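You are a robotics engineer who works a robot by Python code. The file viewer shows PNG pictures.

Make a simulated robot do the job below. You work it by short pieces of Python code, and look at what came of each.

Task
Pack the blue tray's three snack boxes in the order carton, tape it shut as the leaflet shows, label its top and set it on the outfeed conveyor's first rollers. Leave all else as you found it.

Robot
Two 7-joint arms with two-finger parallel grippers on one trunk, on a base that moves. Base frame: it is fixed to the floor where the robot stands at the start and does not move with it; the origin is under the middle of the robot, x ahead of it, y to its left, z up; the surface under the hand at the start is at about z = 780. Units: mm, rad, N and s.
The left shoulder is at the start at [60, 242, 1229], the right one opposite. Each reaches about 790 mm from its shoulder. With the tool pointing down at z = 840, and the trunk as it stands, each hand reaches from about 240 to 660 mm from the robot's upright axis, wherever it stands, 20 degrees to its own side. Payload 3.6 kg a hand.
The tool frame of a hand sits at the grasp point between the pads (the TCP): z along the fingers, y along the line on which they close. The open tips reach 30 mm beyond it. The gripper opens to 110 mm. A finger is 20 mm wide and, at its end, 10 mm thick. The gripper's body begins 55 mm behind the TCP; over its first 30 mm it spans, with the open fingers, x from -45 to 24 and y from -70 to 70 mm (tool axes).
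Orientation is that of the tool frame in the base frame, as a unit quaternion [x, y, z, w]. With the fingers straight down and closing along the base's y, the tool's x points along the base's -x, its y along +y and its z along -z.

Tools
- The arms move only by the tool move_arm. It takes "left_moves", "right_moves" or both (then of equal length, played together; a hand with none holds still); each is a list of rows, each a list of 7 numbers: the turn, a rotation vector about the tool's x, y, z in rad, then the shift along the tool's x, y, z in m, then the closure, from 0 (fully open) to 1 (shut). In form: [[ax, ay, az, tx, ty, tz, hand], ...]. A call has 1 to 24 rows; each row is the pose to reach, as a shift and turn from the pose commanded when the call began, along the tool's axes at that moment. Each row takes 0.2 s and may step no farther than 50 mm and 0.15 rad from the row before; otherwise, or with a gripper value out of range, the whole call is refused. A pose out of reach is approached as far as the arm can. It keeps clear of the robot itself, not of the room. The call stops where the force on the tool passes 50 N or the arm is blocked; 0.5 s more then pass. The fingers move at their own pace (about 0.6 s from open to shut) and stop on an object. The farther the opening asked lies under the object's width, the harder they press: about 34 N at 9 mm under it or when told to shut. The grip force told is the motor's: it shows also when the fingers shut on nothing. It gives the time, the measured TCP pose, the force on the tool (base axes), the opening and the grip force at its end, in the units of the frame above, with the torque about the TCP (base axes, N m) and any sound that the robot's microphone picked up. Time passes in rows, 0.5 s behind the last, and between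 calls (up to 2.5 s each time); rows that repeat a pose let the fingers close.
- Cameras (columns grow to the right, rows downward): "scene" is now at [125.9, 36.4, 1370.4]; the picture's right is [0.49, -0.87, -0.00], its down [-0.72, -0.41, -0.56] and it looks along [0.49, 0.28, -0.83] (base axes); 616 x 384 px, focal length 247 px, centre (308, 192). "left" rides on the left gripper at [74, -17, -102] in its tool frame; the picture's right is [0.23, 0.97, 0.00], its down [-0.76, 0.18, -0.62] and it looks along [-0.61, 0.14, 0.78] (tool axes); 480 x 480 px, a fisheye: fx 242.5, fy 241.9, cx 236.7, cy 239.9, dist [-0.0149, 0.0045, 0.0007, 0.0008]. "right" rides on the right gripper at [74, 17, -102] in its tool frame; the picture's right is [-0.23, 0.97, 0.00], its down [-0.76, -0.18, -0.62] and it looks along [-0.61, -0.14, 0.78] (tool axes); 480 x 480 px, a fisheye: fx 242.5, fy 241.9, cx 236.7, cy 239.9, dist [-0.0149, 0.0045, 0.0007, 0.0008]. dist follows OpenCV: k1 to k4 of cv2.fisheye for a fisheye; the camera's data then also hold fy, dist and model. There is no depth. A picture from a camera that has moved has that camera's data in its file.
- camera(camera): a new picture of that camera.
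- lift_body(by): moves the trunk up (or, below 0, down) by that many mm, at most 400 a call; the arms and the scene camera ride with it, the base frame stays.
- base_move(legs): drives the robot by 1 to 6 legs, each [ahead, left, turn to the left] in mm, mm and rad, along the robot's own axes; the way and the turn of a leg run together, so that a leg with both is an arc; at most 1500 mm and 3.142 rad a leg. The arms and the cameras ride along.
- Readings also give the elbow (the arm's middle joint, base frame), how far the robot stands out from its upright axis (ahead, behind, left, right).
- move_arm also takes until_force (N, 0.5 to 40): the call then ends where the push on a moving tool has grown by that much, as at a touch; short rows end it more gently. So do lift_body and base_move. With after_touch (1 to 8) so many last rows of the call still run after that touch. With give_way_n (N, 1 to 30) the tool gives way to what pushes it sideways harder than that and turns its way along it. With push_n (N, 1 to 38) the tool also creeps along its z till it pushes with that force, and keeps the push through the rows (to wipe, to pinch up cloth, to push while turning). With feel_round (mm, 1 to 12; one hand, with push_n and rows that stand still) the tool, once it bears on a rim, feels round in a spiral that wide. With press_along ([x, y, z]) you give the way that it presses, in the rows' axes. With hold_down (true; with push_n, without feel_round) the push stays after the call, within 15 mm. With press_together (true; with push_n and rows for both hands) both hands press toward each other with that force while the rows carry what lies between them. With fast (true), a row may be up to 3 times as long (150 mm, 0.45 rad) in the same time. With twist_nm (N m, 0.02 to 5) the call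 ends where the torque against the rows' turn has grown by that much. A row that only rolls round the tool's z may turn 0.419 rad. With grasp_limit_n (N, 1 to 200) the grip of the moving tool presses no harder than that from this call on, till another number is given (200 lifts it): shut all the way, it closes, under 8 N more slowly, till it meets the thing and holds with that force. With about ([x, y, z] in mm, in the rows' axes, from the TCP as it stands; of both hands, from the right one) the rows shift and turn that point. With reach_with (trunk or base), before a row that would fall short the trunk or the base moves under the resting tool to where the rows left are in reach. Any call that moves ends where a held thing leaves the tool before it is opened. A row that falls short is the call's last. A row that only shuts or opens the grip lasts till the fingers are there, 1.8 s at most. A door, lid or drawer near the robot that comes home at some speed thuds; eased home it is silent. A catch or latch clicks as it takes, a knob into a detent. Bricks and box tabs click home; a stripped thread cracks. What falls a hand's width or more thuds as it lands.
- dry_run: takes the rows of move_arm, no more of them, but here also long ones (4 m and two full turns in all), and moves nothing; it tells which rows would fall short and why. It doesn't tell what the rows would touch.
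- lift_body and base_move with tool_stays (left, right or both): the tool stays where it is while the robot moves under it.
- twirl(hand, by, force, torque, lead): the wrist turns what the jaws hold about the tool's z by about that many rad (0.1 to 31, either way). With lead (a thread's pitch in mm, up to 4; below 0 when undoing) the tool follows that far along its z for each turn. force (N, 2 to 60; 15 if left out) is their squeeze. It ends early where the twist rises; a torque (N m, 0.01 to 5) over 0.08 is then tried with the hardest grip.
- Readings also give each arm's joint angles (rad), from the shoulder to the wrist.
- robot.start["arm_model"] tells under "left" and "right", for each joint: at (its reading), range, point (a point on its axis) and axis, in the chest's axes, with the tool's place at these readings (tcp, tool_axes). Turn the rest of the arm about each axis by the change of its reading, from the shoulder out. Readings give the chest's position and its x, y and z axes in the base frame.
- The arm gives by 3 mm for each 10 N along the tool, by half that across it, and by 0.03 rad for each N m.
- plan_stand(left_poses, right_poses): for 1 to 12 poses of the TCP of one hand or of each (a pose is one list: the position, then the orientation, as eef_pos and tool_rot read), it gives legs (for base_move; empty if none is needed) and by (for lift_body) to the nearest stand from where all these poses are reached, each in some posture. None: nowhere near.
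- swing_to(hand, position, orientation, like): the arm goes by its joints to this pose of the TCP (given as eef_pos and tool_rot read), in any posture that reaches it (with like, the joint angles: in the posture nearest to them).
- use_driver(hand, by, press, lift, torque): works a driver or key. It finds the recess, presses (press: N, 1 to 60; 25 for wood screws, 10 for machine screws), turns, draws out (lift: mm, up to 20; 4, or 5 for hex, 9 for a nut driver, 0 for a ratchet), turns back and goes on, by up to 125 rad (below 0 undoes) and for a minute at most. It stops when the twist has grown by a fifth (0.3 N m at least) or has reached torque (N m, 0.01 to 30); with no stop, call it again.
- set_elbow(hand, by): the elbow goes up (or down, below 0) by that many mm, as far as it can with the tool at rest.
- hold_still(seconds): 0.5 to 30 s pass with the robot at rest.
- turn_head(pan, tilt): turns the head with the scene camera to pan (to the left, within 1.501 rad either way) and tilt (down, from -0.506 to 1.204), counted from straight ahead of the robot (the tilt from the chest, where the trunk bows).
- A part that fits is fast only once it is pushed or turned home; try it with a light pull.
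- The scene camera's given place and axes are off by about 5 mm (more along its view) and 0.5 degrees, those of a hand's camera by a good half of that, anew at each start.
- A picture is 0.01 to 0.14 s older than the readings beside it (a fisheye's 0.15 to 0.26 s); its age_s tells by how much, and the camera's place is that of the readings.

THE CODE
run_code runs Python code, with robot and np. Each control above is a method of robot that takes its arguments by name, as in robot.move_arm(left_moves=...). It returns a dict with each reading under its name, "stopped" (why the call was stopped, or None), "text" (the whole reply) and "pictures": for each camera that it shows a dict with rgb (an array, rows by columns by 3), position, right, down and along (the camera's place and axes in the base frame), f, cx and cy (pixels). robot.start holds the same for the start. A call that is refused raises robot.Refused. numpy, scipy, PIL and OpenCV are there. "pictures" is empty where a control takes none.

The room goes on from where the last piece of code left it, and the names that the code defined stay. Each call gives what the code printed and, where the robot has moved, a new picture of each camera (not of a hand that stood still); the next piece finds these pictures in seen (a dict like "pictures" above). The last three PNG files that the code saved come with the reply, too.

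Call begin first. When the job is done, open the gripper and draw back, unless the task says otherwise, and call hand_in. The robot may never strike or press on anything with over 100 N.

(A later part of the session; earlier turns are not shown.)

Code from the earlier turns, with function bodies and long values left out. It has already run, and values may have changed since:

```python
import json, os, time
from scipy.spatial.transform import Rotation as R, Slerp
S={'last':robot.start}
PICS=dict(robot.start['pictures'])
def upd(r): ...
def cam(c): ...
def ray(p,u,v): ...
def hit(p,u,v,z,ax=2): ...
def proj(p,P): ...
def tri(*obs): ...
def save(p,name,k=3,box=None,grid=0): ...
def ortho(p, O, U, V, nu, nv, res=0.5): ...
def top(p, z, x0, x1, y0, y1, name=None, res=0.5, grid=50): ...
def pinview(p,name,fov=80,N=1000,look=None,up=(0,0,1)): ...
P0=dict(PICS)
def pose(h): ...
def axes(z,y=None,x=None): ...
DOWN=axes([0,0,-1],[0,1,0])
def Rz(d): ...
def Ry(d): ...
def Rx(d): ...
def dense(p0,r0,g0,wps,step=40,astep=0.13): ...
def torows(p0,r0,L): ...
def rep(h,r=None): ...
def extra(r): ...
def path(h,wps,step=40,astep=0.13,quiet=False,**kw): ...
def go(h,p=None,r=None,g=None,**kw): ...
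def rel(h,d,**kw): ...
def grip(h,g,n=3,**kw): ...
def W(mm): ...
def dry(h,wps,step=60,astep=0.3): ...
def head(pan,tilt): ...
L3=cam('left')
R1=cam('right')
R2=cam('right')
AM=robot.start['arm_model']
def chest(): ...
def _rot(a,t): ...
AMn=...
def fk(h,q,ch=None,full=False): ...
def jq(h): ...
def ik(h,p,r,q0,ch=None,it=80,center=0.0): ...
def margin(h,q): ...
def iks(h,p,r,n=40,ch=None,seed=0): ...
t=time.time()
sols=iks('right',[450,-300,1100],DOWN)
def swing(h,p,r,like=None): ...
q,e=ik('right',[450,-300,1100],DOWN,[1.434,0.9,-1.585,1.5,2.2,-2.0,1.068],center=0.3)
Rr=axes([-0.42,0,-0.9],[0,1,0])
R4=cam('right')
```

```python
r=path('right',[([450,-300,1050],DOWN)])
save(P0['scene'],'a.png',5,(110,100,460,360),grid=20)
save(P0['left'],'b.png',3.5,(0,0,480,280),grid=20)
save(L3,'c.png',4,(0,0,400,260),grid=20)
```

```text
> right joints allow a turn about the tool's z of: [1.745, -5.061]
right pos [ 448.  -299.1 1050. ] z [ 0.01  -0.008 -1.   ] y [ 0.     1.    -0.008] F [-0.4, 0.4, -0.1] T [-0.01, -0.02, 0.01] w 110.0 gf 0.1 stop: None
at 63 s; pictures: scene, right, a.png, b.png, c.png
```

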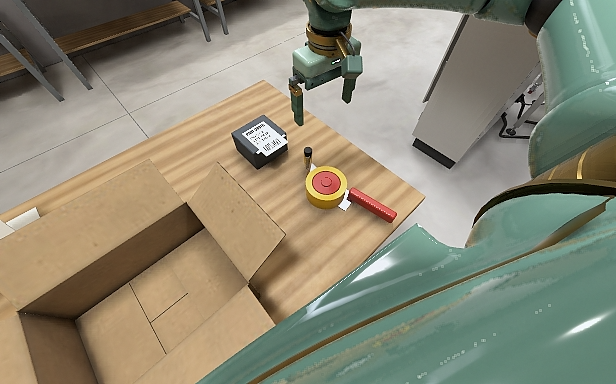

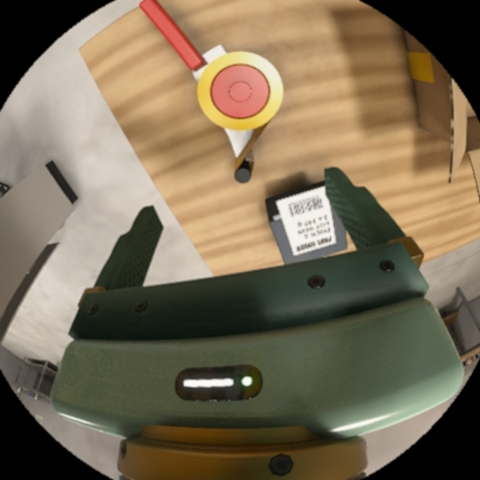

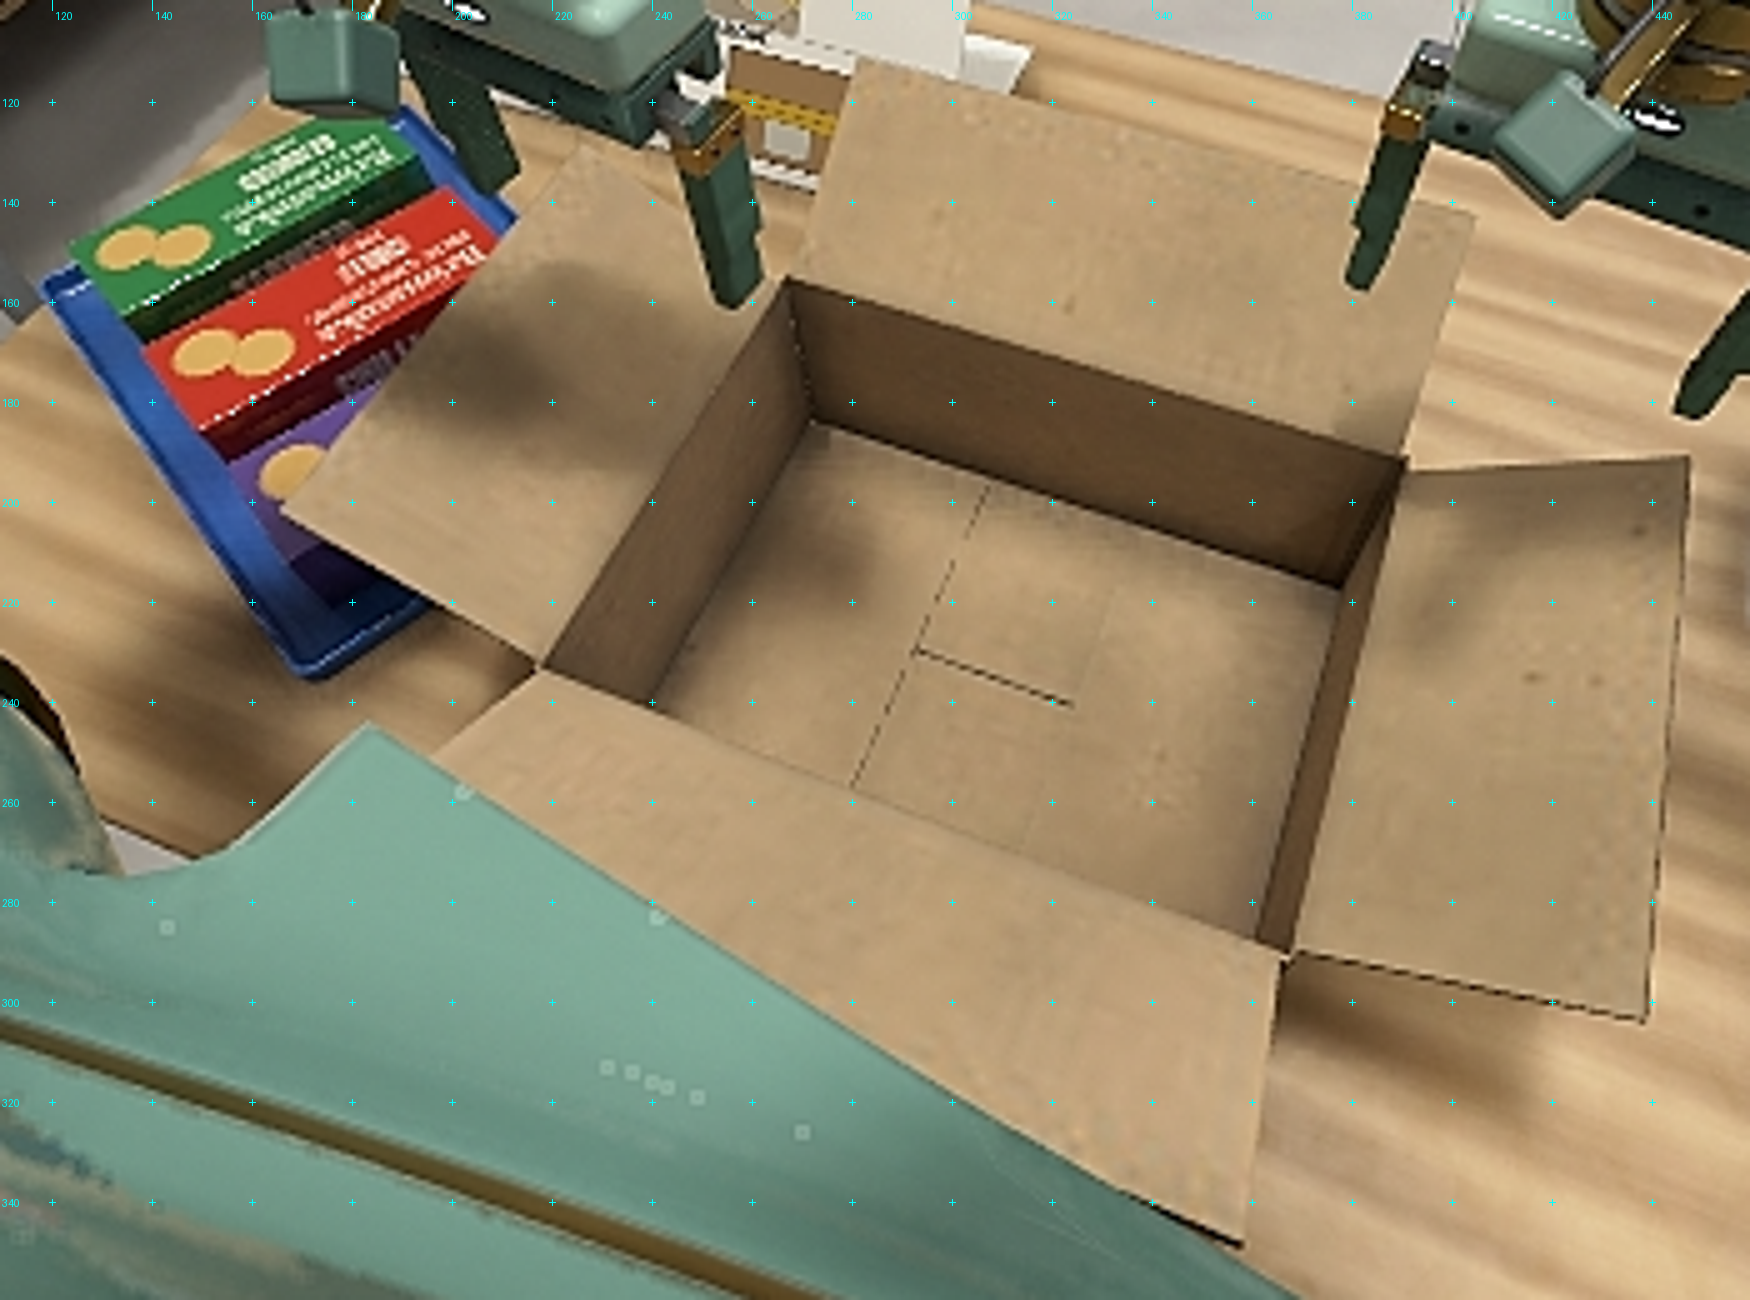

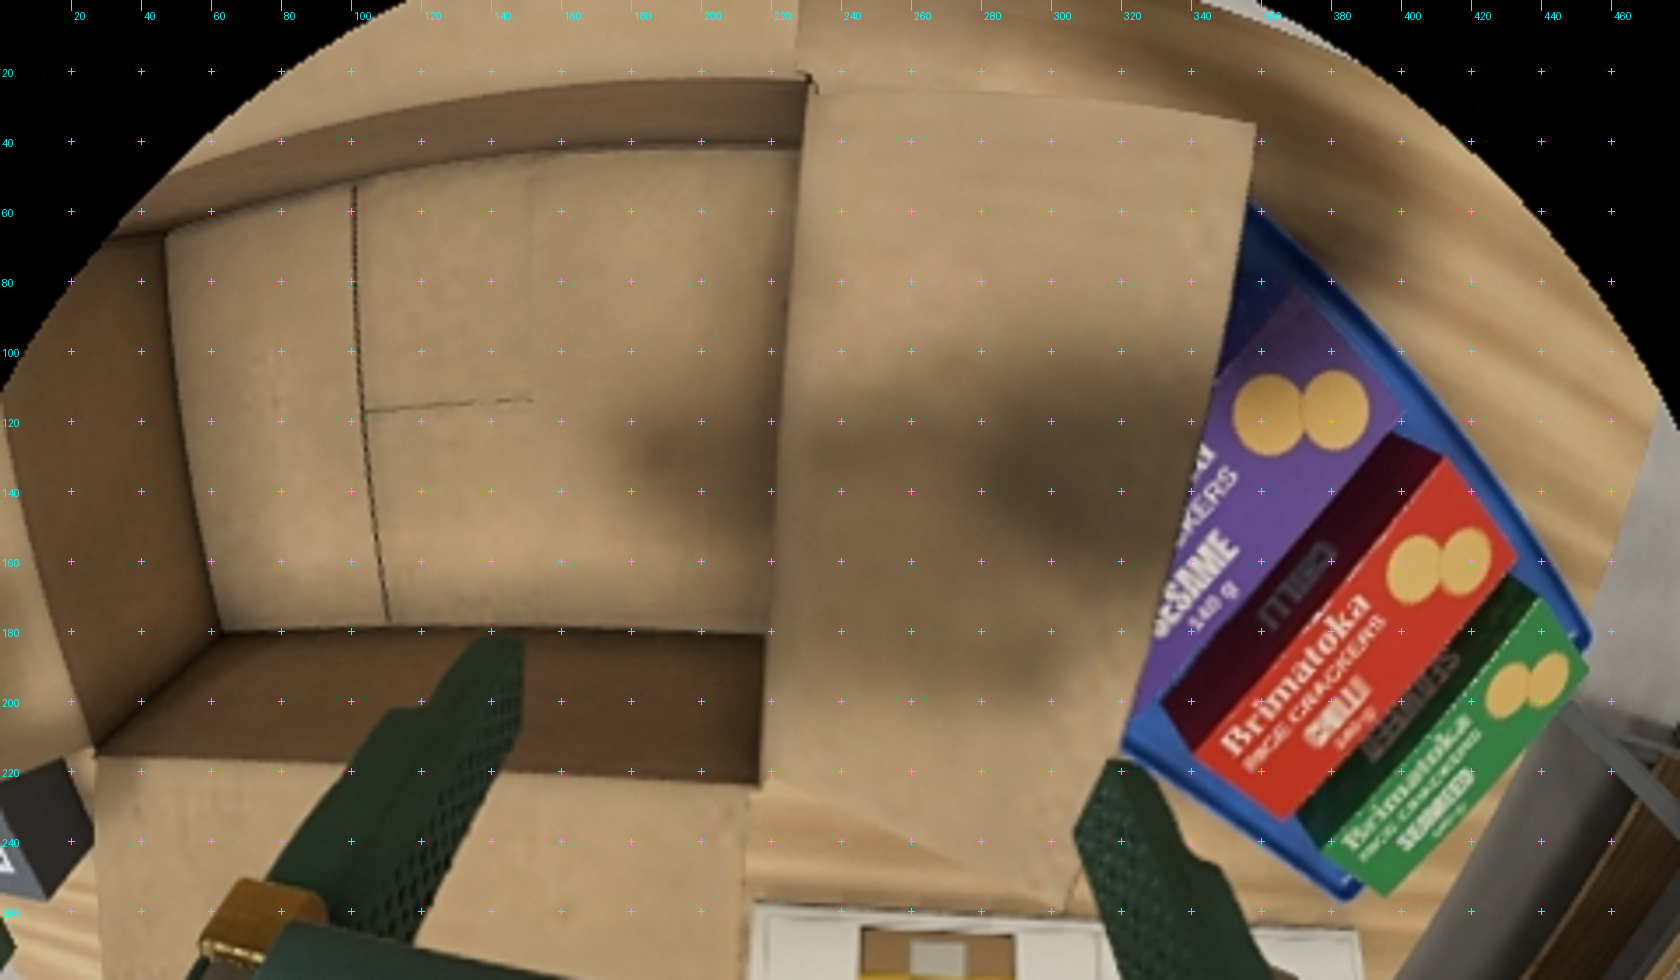

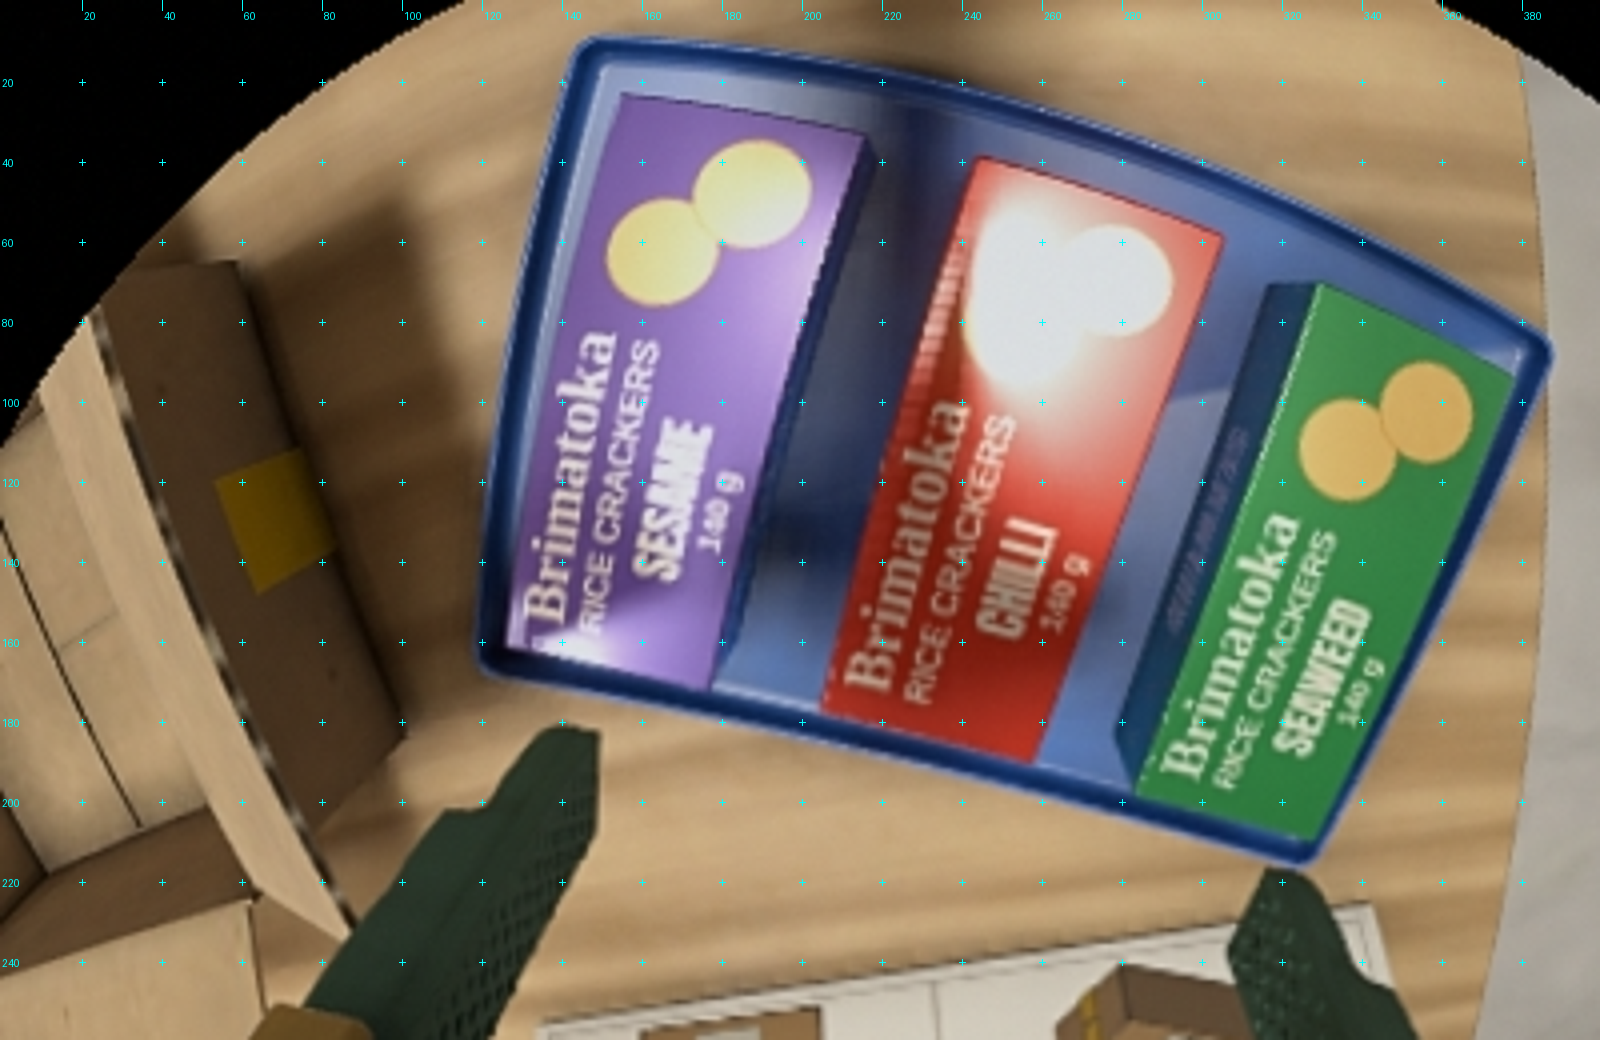

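```python
s0,l0,r0=P0['scene'],P0['left'],P0['right']
print('rim FL',tri((s0,267,155),(l0,217,223.7),(L3,62,224.5)))
print('rim FR',tri((s0,391,191),(l0,26.5,215),(r0,252,153)))
print('rim NL',tri((s0,217.5,233),(l0,230.5,21.5)))
print('bot FR',tri((s0,377.5,216.5),(l0,63,180.5),(r0,251,127)))
print('Lflap near',tri((s0,165.5,201.5),(l0,358.5,35.5)))
print('Lflap far',tri((s0,226,129),(l0,303,259),(L3,88,232)))
print('Rflap far',tri((s0,447.5,191),(r0,161,208)))
print('red NL',tri((l0,433.5,158),(L3,305.5,58.5),(s0,137.5,169.5)))
print('red NR',tri((l0,412.5,130),(L3,243.5,38.5),(s0,149,185.5)))
print('red FL',tri((l0,367,234.5),(L3,257.5,190.5)))
print('red FR',tri((l0,341,215),(L3,204,177)))
print('grn NL',tri((l0,453.5,191),(L3,378,93.5)))
print('grn FL',tri((l0,395,255.5),(L3,328,209.5)))
print('pur NL',tri((l0,401,117),(L3,215.5,33)))
print('pur NR',tri((l0,372,80),(L3,154.5,22.5)))
print('tray',tri((l0,454,181),(L3,387,86)),tri((l0,385,257),(L3,326,216)))
```

```text
rim FL (array([443.739, 333.772, 909.629]), [1.7, 2.3, 1.1])
rim FR (array([487.237,  29.098, 909.567]), [4.2, 2.9, 5.7])
rim NL (array([222.071, 299.903, 907.981]), [2.7, 2.7])
bot FR (array([482.08 ,  33.211, 799.172]), [3.2, 3.1, 4.5])
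Lflap near (array([211.473, 395.647, 965.234]), [4.5, 4.5])
Lflap far (array([422.289, 425.072, 967.893]), [4.0, 4.7, 3.7])
Rflap far (array([491.078, -62.088, 975.807]), [3.2, 3.2])
red NL (array([273.819, 654.364, 837.869]), [5.5, 2.2, 7.2])
red NR (array([252.445, 584.317, 837.451]), [5.4, 1.8, 6.7])
red FL (array([454.484, 598.26 , 832.692]), [0.3, 0.3])
red FR (array([431.608, 526.855, 832.001]), [0.2, 0.2])
grn NL (array([306.694, 757.935, 828.641]), [1.0, 1.0])
grn FL (array([489.321, 708.297, 827.025]), [0.1, 0.1])
pur NL (array([245.254, 552.811, 831.296]), [0.8, 0.8])
pur NR (array([219.239, 483.982, 833.941]), [0.5, 0.5])
tray (array([290.927, 798.35 , 787.167]), [0.3, 0.3]) (array([521.756, 721.235, 794.491]), [0.5, 0.5])
at 63 s; pictures: none, as the robot has not moved
```

```python
BX={}
for n,cs in dict(red=[(305.5,58.5),(243.5,38.5),(204,177),(257.5,190.5)],grn=[(378,93.5),(329,70),(283,198),(328,209.5)],pur=[(215.5,33),(154.5,22.5),(125.5,161),(176.5,172)]).items():
    Q=np.array([hit(L3,u,v,832) for u,v in cs]); c=Q.mean(0); d=(Q[2]+Q[3]-Q[0]-Q[1])/2
    BX[n]=(c,np.degrees(np.arctan2(d[1],d[0]))); print(n,c,BX[n][1],np.linalg.norm(d),np.linalg.norm(Q[0]-Q[1]))
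c,a=BX['red']
r=go('left',[c[0],c[1],885],Rz(a)*DOWN,W(98))
p=cam('left'); top(p,832,200,520,420,780,'a.png',res=0.4)
for n,(c,a) in BX.items(): pass
```

```text
red [353.595 590.998 832.   ] -17.633256196770777 187.4770459035768 74.3839340973013
grn [386.267 695.33  832.   ] -15.464192423143043 187.1992593410289 74.04057738240452
pur [320.547 486.48  832.   ] -19.661276113700506 188.29830012226248 74.0463873273078
   > left joints allow a turn about the tool's z of: [2.967, -2.967]
left pos [352.5 591.3 884.2] z [-0.005 -0.005 -1.   ] y [ 0.306  0.952 -0.007] F [-0.4, 0.2, -0.5] T [0.0, 0.01, 0.0] w 97.7 gf 0.0 stop: None
at 67 s; pictures: scene, left, a.png
```

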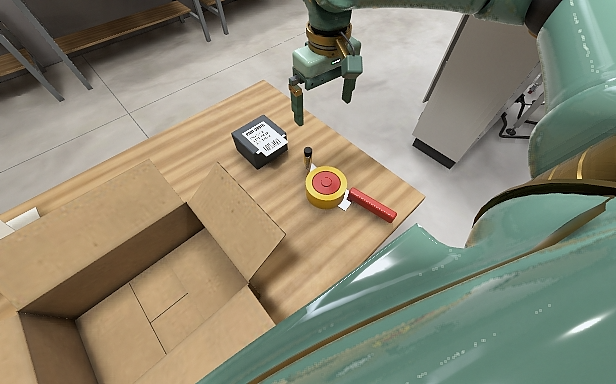

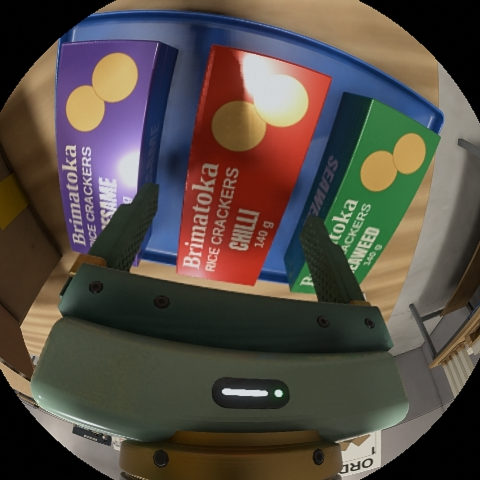

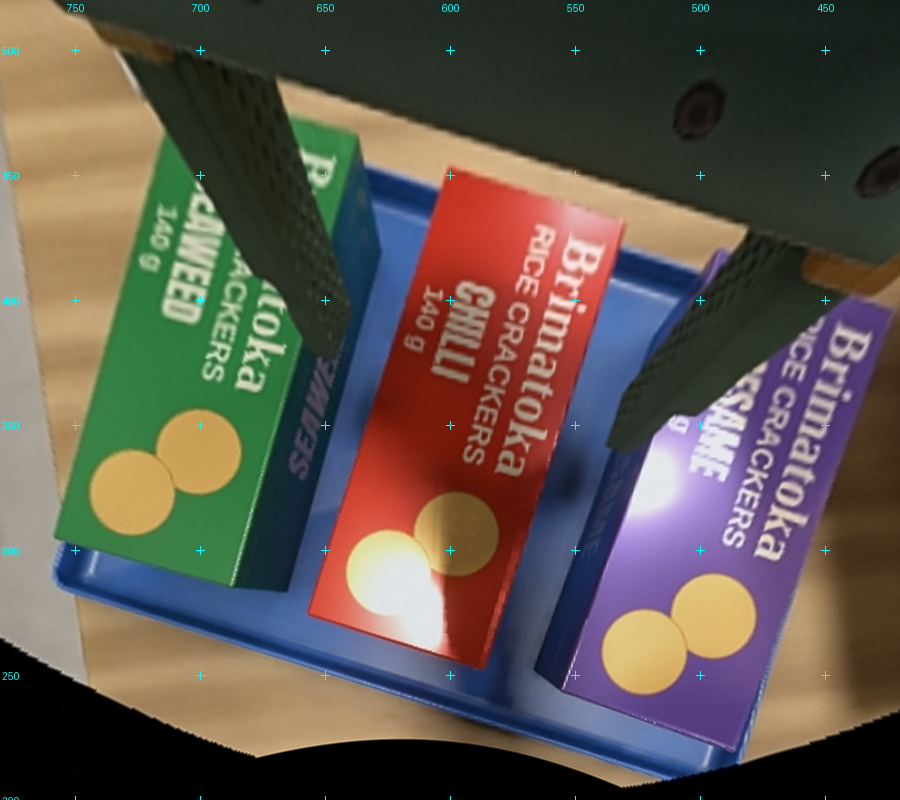

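```python
c,a=BX['red']
r=go('left',[353.5,592.5,834],Rz(a)*DOWN,W(98),until_force=8)
r=grip('left',1.0,n=6,grasp_limit_n=15)
r=go('left',[353.5,592.5,900],Rz(a)*DOWN,step=25)
p=head(0.6,1.0)
```

```text
> left joints allow a turn about the tool's z of: [2.967, -2.967]
left pos [353.5 591.5 834.8] z [-0.001  0.004 -1.   ] y [0.308 0.951 0.004] F [0.2, 0.1, 0.0] T [0.0, 0.04, -0.02] w 97.7 gf 0.0 stop: None
   > left joints allow a turn about the tool's z of: [2.967, -2.967]
left pos [353.9 591.5 834.4] z [-0.002  0.002 -1.   ] y [0.308 0.951 0.002] F [-0.6, 0.5, 1.0] T [0.03, 0.19, 0.02] w 75.9 gf 13.8 stop: None
   > left joints allow a turn about the tool's z of: [2.967, -2.967]
left pos [351.6 592.1 902.2] z [ 0.005  0.009 -1.   ] y [0.299 0.954 0.01 ] F [0.6, 0.4, -2.0] T [-0.01, 0.0, -0.02] w 75.9 gf 13.2 stop: None
at 79 s; pictures: scene, left
```

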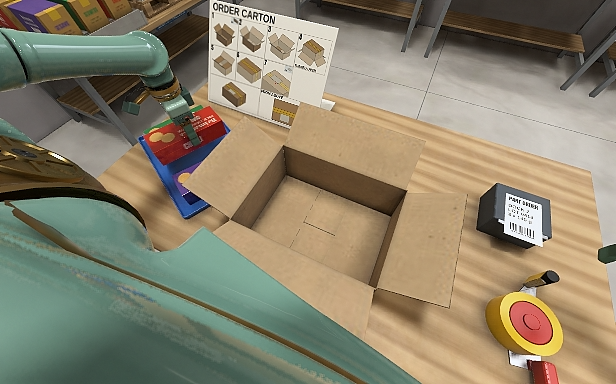

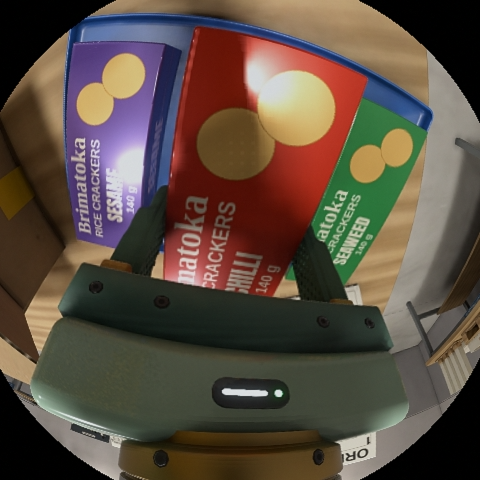

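```python
CA=8.4; Cc=np.array([354.6,164.5,0]); ex=Rz(CA).apply([1,0,0]); ey=Rz(CA).apply([0,1,0]); ez=np.array([0,0,1.])
def CP(a,b,z): return Cc+a*ex+b*ey+z*ez
RC=Rz(CA)*DOWN
w=[([353,592,1060],None),(CP(0,-88,1060),RC),(CP(0,-88,965),RC)]
dry('left',w+[(CP(0,-88,838),RC)])
r=path('left',w)
p=cam('left'); top(p,908,180,560,-60,380,'a.png',res=0.5)
```

```text
every row is in reach
   > left joints allow a turn about the tool's z of: [5.76, -0.698]
left pos [370.3  75.8 962.4] z [ 0.004  0.006 -1.   ] y [-0.148  0.989  0.006] F [-0.4, -0.5, -0.8] T [0.0, 0.01, 0.02] w 75.9 gf 13.4 stop: None
at 86 s; pictures: scene, left, a.png
```

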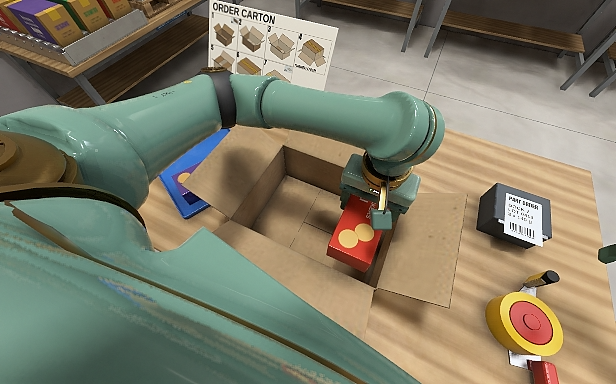

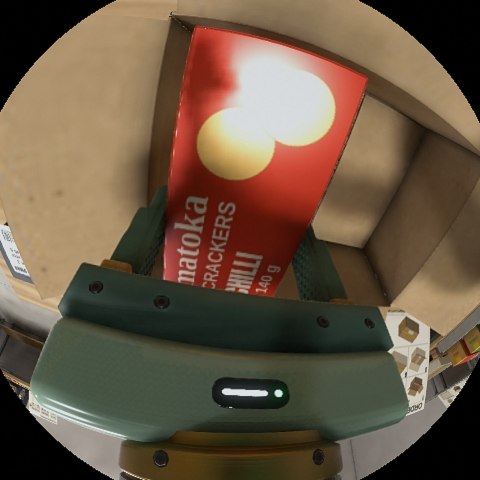

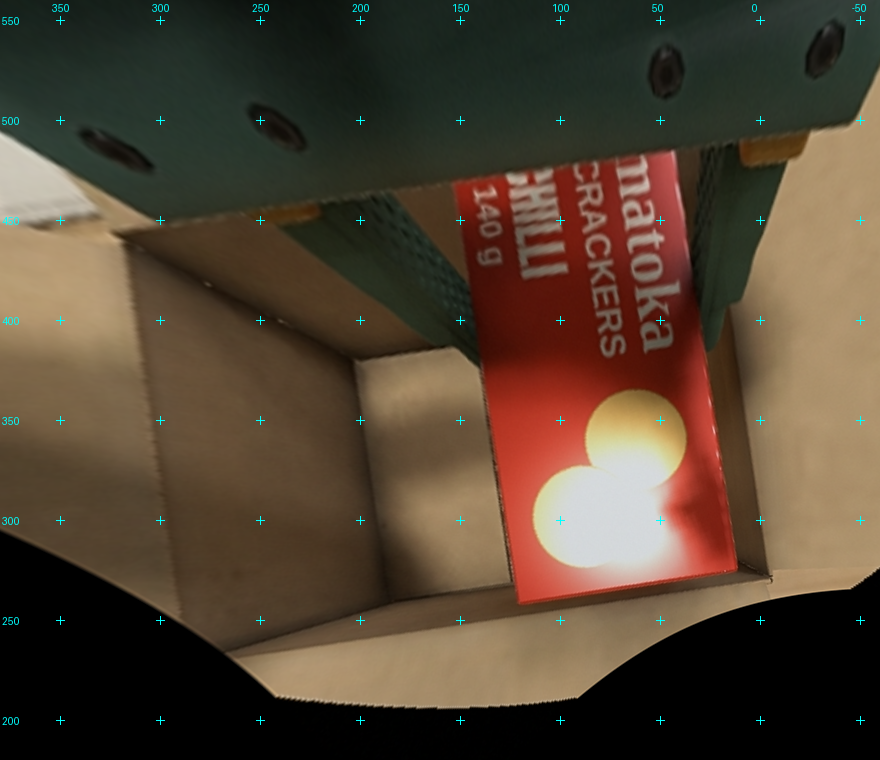

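```python
Cc=np.array([356,162,0.])
r=go('left',CP(0,-88,945),RC)
r=go('left',CP(0,-88,828),RC,step=10,until_force=4)
```

```text
> left joints allow a turn about the tool's z of: [5.76, -0.698]
left pos [367.5  73.8 944. ] z [ 0.    -0.004 -1.   ] y [-0.148  0.989 -0.004] F [-0.6, -0.7, -1.0] T [0.03, 0.01, -0.01] w 75.9 gf 13.5 stop: None
   > left joints allow a turn about the tool's z of: [5.061, -0.873]
   > stopped in row 12 (left hand): the force on the tool changed by as much as was asked; the commanded pose now lies on the row's line, as far along as the tool got
left pos [368.5  77.9 837.8] z [ 0.    -0.004 -1.   ] y [-0.148  0.989 -0.004] F [-0.7, 0.3, -1.2] T [0.05, -0.01, -0.02] w 75.9 gf 13.5 stop: stopped in row 12 (left hand): the force on the tool changed by as much as was asked; the commanded pose now lies on the row's line, as far along as the tool got
at 94 s; pictures: scene, left
```

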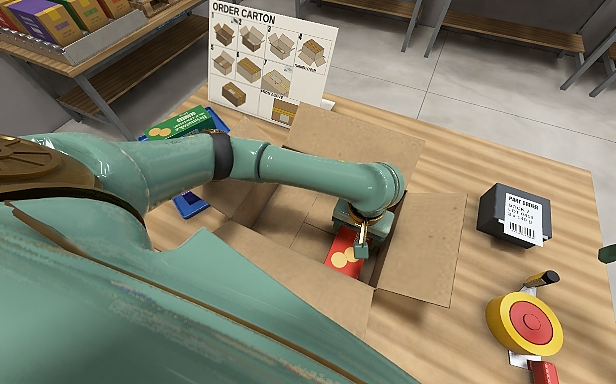

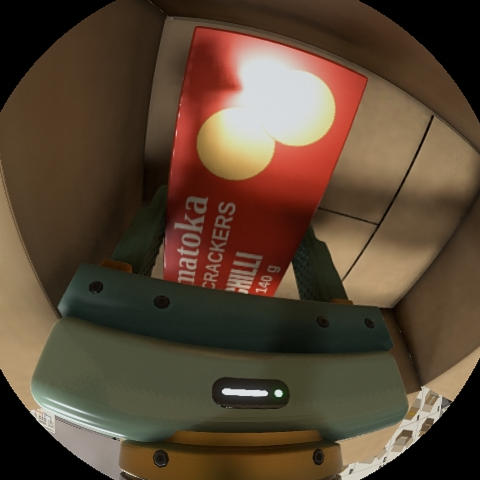

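```python
r=grip('left',W(86),n=4)
r=go('left',CP(0,-86,930),RC,step=20)
c,a=BX['grn']
r=path('left',[(CP(0,-86,1040),RC,W(98)),([c[0]-20,560,1040],Rz(a)*DOWN),([c[0],c[1]+1.5,960],Rz(a)*DOWN),([c[0],c[1]+1.5,885],Rz(a)*DOWN)])
p=cam('left'); top(p,832,200,520,420,780,'a.png',res=0.4)
```

```text
> left joints allow a turn about the tool's z of: [5.061, -0.873]
left pos [368.3  78.2 838. ] z [-0.004  0.002 -1.   ] y [-0.148  0.989  0.002] F [-0.5, -0.2, 0.2] T [-0.01, 0.01, -0.04] w 85.9 gf 0.1 stop: None
   > left joints allow a turn about the tool's z of: [5.585, -0.698]
left pos [368.2  75.5 931.2] z [ 0.002 -0.002 -1.   ] y [-0.148  0.989 -0.002] F [0.3, 0.1, 0.9] T [-0.01, -0.01, 0.01] w 85.9 gf 0.0 stop: None
   > left joints allow a turn about the tool's z of: [2.618, -3.316]
left pos [387.6 697.4 884.7] z [-0.001  0.004 -1.   ] y [0.271 0.962 0.004] F [-0.2, -0.1, 0.0] T [0.05, 0.01, 0.03] w 97.6 gf 0.0 stop: None
at 105 s; pictures: scene, left, a.png
```

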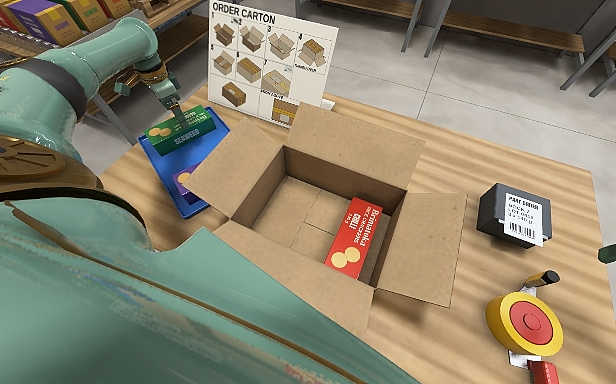

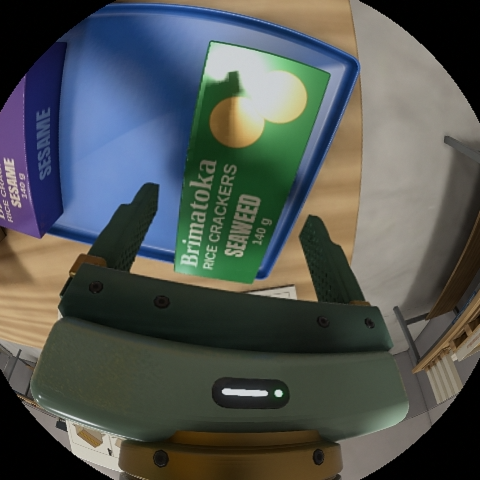

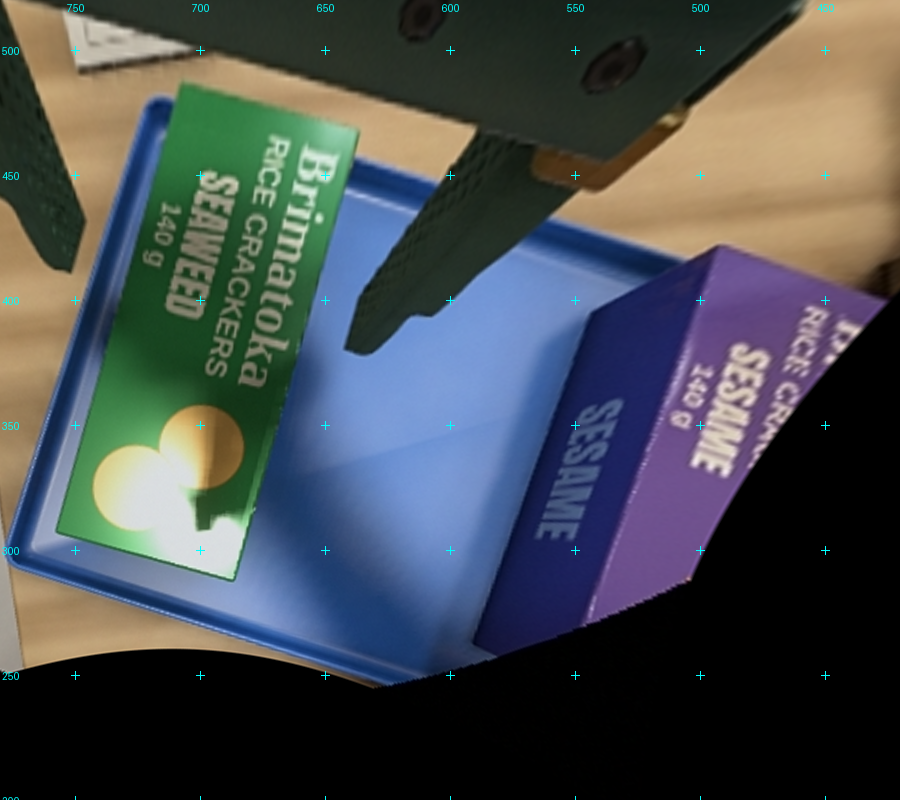

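```python
c,a=BX['grn']
r=go('left',[388,697,835],Rz(a)*DOWN,W(98),until_force=8)
r=grip('left',1.0,n=6,grasp_limit_n=15)
r=go('left',[388,697,900],Rz(a)*DOWN,step=25)
r=path('left',[([370,640,1060],None),(CP(0,200,1060),RC),(CP(0,25,1060),RC),(CP(0,25,945),RC)])
r=go('left',CP(0,25,846),RC,step=10,until_force=4)
```

```text
> left joints allow a turn about the tool's z of: [2.443, -3.491]
left pos [390.  696.9 833.7] z [ 0.003 -0.004 -1.   ] y [ 0.262  0.965 -0.003] F [-0.2, 0.0, -0.2] T [0.0, 0.01, 0.0] w 97.6 gf 0.0 stop: None
   > left joints allow a turn about the tool's z of: [2.443, -3.491]
left pos [390.8 697.5 835.1] z [ 0.001 -0.006 -1.   ] y [ 0.262  0.965 -0.006] F [-1.7, 0.1, 1.3] T [0.05, -0.01, 0.03] w 76.0 gf 13.3 stop: None
   > left joints allow a turn about the tool's z of: [2.618, -3.316]
left pos [386.1 696.  899.3] z [-0.005  0.005 -1.   ] y [0.271 0.962 0.003] F [-0.6, -0.2, -1.3] T [0.01, 0.01, -0.02] w 76.0 gf 13.9 stop: None
   > left joints allow a turn about the tool's z of: [5.585, -0.873]
left pos [353.1 186.7 947.6] z [ 0.    -0.004 -1.   ] y [-0.148  0.989 -0.004] F [0.1, -0.3, -1.2] T [0.02, -0.02, -0.01] w 76.0 gf 13.9 stop: None
   > left joints allow a turn about the tool's z of: [4.887, -1.047]
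left pos [352.4 186.4 844. ] z [ 0.008  0.001 -1.   ] y [-0.148  0.989 -0.001] F [0.5, 0.4, -1.4] T [-0.01, -0.03, -0.05] w 76.0 gf 13.5 stop: None
at 124 s; pictures: scene, left
```

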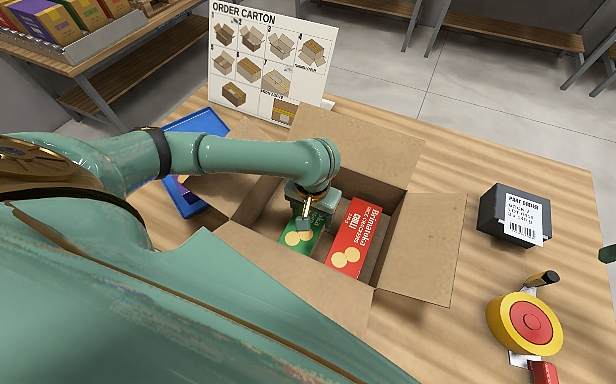

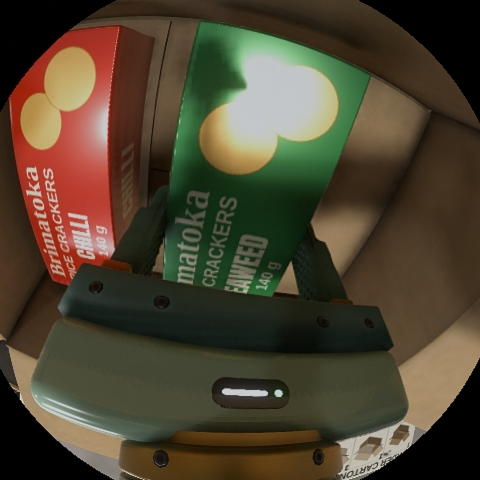

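```python
r=go('left',CP(3,-15,843),RC,step=6,until_force=4)
r=go('left',CP(3,-7,843),RC,step=6)
r=go('left',CP(3,-7,830),RC,step=4,until_force=4)
r=grip('left',W(85),n=4)
r=go('left',CP(3,-7,930),RC,step=20)
p=cam('left'); top(p,836,180,560,-60,380,'a.png',res=0.5)
c,a=BX['pur']
r=path('left',[(CP(0,-7,1040),RC,W(92)),([c[0]+1,c[1]+10,1040],Rz(a)*DOWN),([c[0]+1,c[1]+10,960],Rz(a)*DOWN)])
```

```text
> left joints allow a turn about the tool's z of: [4.887, -0.873]
   > the left forearm leant on something, up to 5 N
left pos [360.7 148.  844.3] z [ 0.002  0.004 -1.   ] y [-0.148  0.989  0.004] F [0.1, -0.4, -1.7] T [0.01, -0.04, 0.02] w 76.0 gf 13.5 stop: None
   > left joints allow a turn about the tool's z of: [4.887, -0.873]
left pos [361.2 155.6 842.4] z [-0.01  -0.003 -1.   ] y [-0.146  0.989 -0.001] F [-0.1, 0.1, -0.9] T [0.02, 0.03, 0.02] w 76.0 gf 13.8 stop: None
   > left joints allow a turn about the tool's z of: [4.887, -0.873]
   > the left forearm leant on something, up to 4 N
   > stopped in row 4 (left hand): the force on the tool changed by as much as was asked; the commanded pose now lies on the row's line, as far along as the tool got
left pos [363.2 155.7 838.1] z [-0.     0.004 -1.   ] y [-0.146  0.989  0.004] F [0.3, -1.2, -1.6] T [0.01, -0.06, 0.05] w 76.0 gf 13.7 stop: stopped in row 4 (left hand): the force on the tool changed by as much as was asked; the commanded pose now lies on the row's line, as far along as the tool got
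   > left joints allow a turn about the tool's z of: [4.887, -0.873]
left pos [360.6 155.2 839. ] z [ 0.002  0.002 -1.   ] y [-0.146  0.989  0.002] F [0.6, -0.2, 0.5] T [0.06, 0.01, 0.0] w 84.7 gf 0.0 stop: None
   > left joints allow a turn about the tool's z of: [5.585, -0.698]
left pos [360.5 155.3 928.8] z [ 0.002  0.    -1.   ] y [-0.146  0.989 -0.   ] F [0.4, 0.2, -0.8] T [0.0, -0.02, -0.04] w 84.7 gf 0.0 stop: None
   > left joints allow a turn about the tool's z of: [3.316, -2.618]
left pos [321.4 499.  959.9] z [ 0.001 -0.004 -1.   ] y [ 0.337  0.941 -0.004] F [0.7, -0.2, 0.2] T [0.01, 0.01, 0.02] w 91.9 gf 0.1 stop: None
at 139 s; pictures: scene, left, a.png
```

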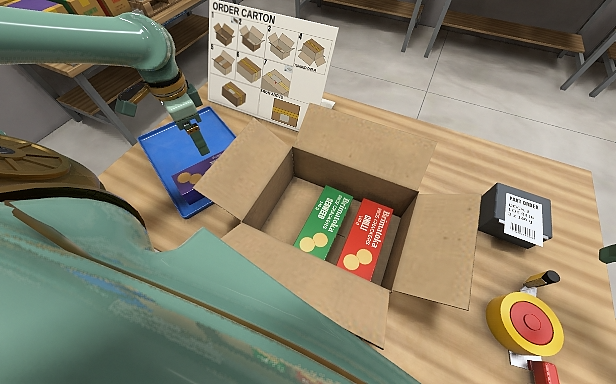

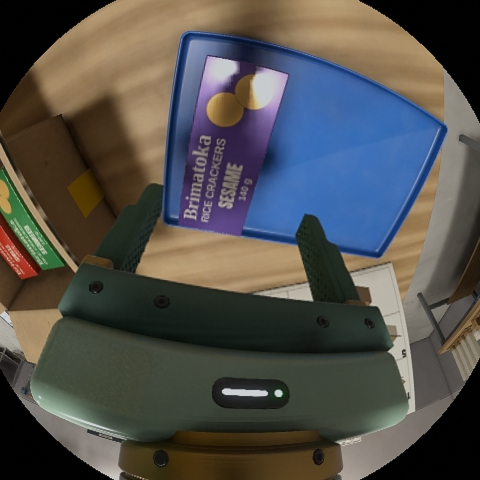

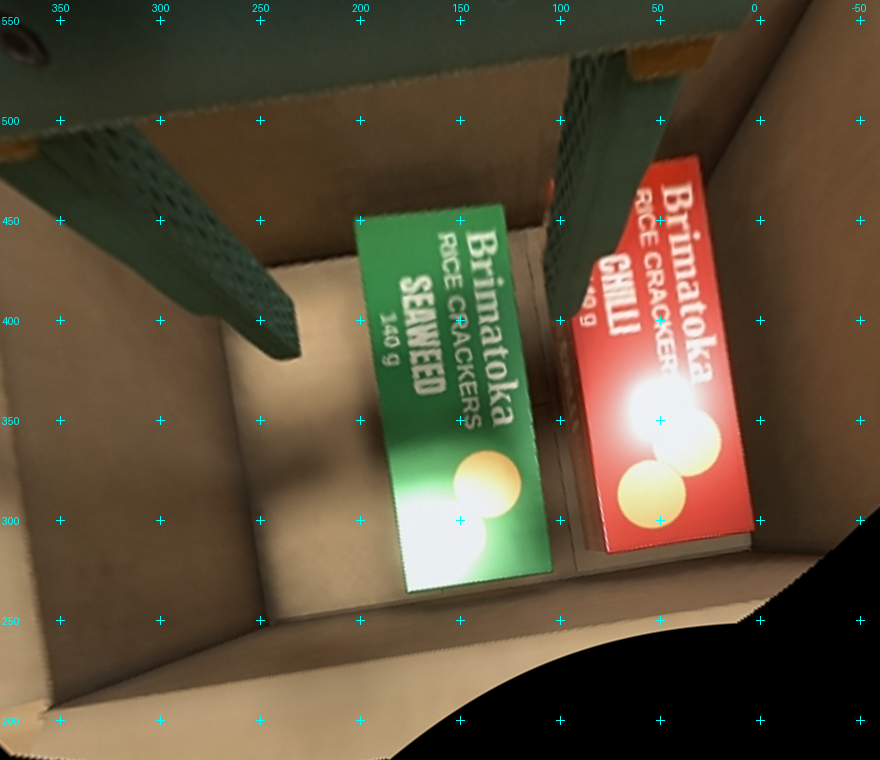

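```python
p=cam('scene')
top(p,908,150,560,-80,400,'a.png',res=0.5)
top(s0,908,150,560,-80,400,'b.png',res=0.5)
top(PICS['left'],832,200,520,380,620,'c.png',res=0.4)
print(jq('left'),fk('left',jq('left'),full=True)[2])
```

```text
[ 0.789  1.74  -1.021  2.005  1.96  -1.428  0.375] [[  61.476  174.102 1222.875]
 [  61.496  242.102 1222.978]
 [  51.584  334.396 1235.267]
 [  55.875  553.853 1254.458]
 [ 146.592  555.414 1221.094]
 [ 320.936  499.751 1151.499]
 [ 321.006  499.708 1096.449]]
at 141 s; pictures: a.png, b.png, c.png
```

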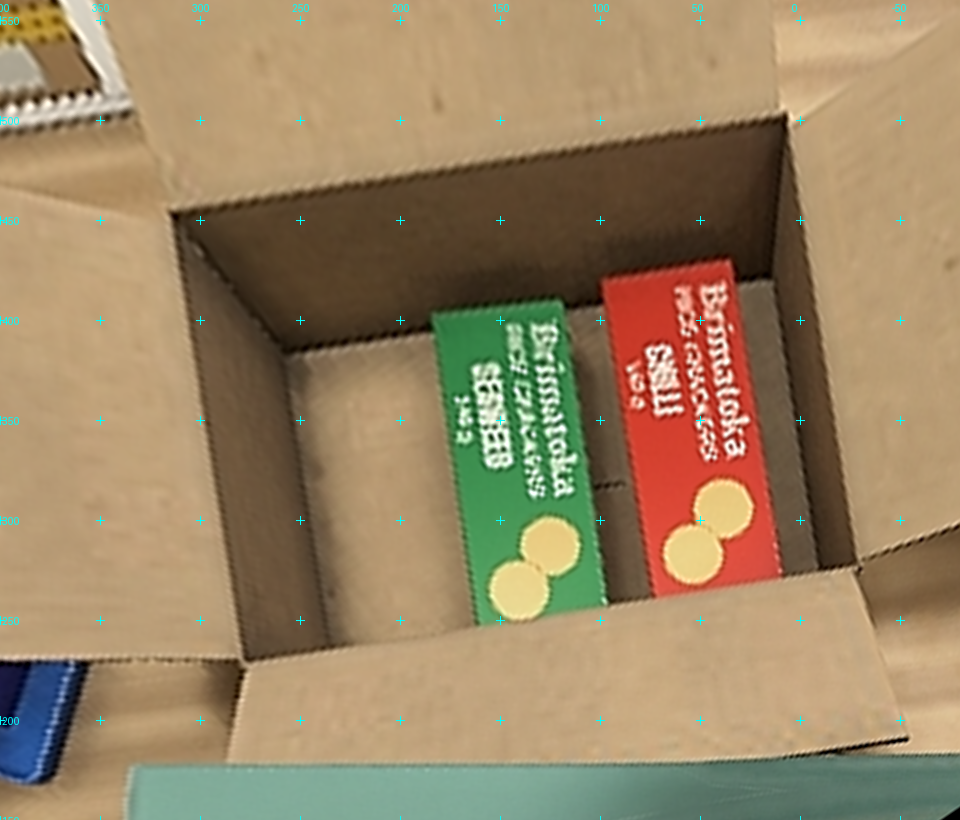

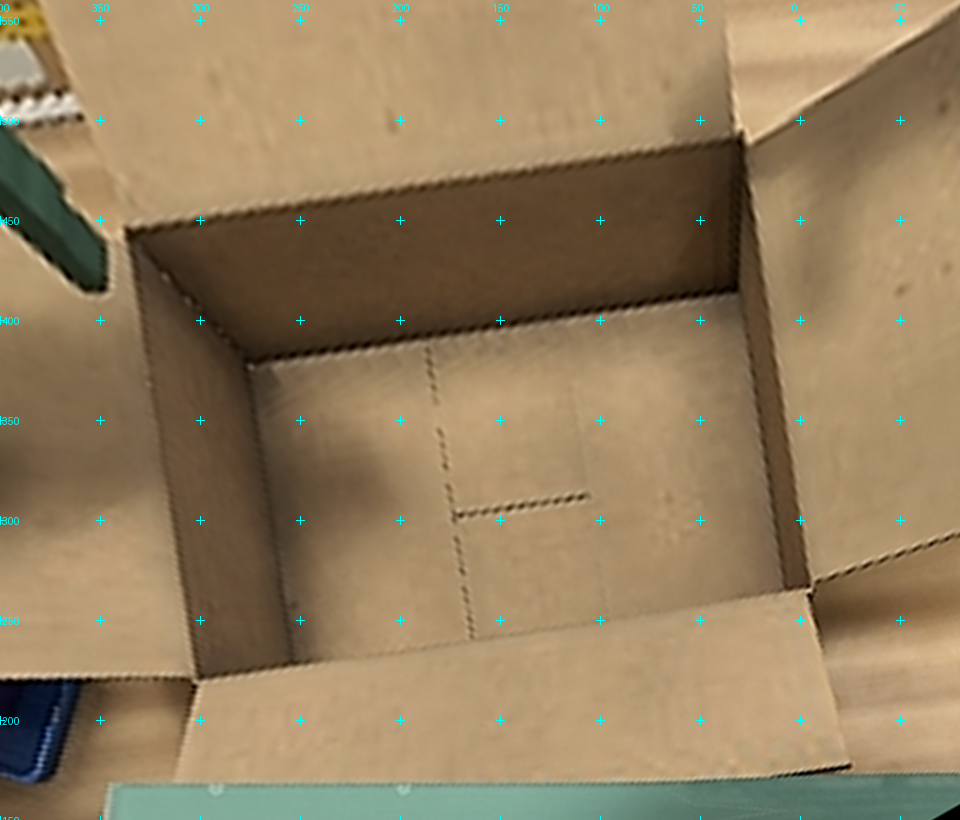

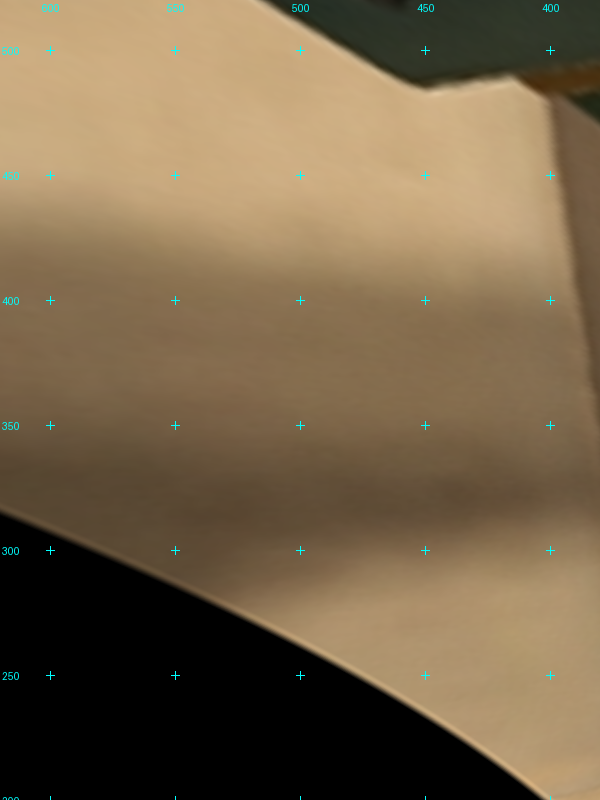

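```python
Cc=np.array([366,139,0.]); CA=8.6; ex=Rz(CA).apply([1,0,0]); ey=Rz(CA).apply([0,1,0]); RC=Rz(CA)*DOWN
p=cam('left'); top(p,832,200,520,380,620,'c.png',res=0.4)
c,a=BX['pur']
r=go('left',[c[0]+1,c[1]+2,880],Rz(a)*DOWN,W(96))
r=go('left',[c[0]+1,c[1]+2,835],Rz(a)*DOWN,W(96),until_force=6)
r=grip('left',1.0,n=6,grasp_limit_n=15)
r=go('left',[c[0]+1,c[1]+2,900],Rz(a)*DOWN,step=25)
r=path('left',[([c[0]+1,c[1]+20,940],None),([c[0]+1,c[1]+20,1060],None),(CP(0,100,1060),RC),(CP(0,100,950),RC)])
print(S['last']['left_elbow'])
r=upd(robot.set_elbow(hand='left',by=120)); extra(r); print(S['last']['left_elbow'],jq('left'))
```

```text
> left joints allow a turn about the tool's z of: [3.316, -2.618]
left pos [320.8 487.3 880.7] z [ 0.001 -0.004 -1.   ] y [ 0.337  0.941 -0.004] F [0.4, 0.2, 0.1] T [0.0, 0.03, -0.01] w 96.0 gf 0.1 stop: None
   > left joints allow a turn about the tool's z of: [3.316, -2.618]
left pos [322.6 487.6 832.7] z [-0.005  0.005 -1.   ] y [0.335 0.942 0.003] F [0.0, -0.1, 0.2] T [-0.02, 0.03, -0.03] w 96.0 gf 0.0 stop: None
   > left joints allow a turn about the tool's z of: [3.316, -2.618]
left pos [322.6 487.6 833.2] z [-0.004  0.003 -1.   ] y [0.335 0.942 0.001] F [-2.9, -0.3, 0.9] T [-0.11, -0.02, -0.04] w 75.7 gf 13.1 stop: None
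   > left joints allow a turn about the tool's z of: [3.316, -2.618]
left pos [321.3 490.  902. ] z [-0.001  0.006 -1.   ] y [0.335 0.942 0.006] F [-0.1, 0.3, -1.9] T [-0.03, 0.0, -0.02] w 75.7 gf 13.4 stop: None
   > left joints allow a turn about the tool's z of: [5.411, -0.873]
left pos [349.9 237.3 950.5] z [ 0.006 -0.004 -1.   ] y [-0.146  0.989 -0.004] F [0.3, -0.3, -1.3] T [0.01, -0.03, -0.01] w 75.7 gf 13.2 stop: None
[206.4, 484.8, 1090.9]
[239.0, 496.4, 1202.6] [ 1.63   1.051 -1.824  2.299  1.831 -1.628  1.909]
at 157 s; pictures: scene, left, c.png
```

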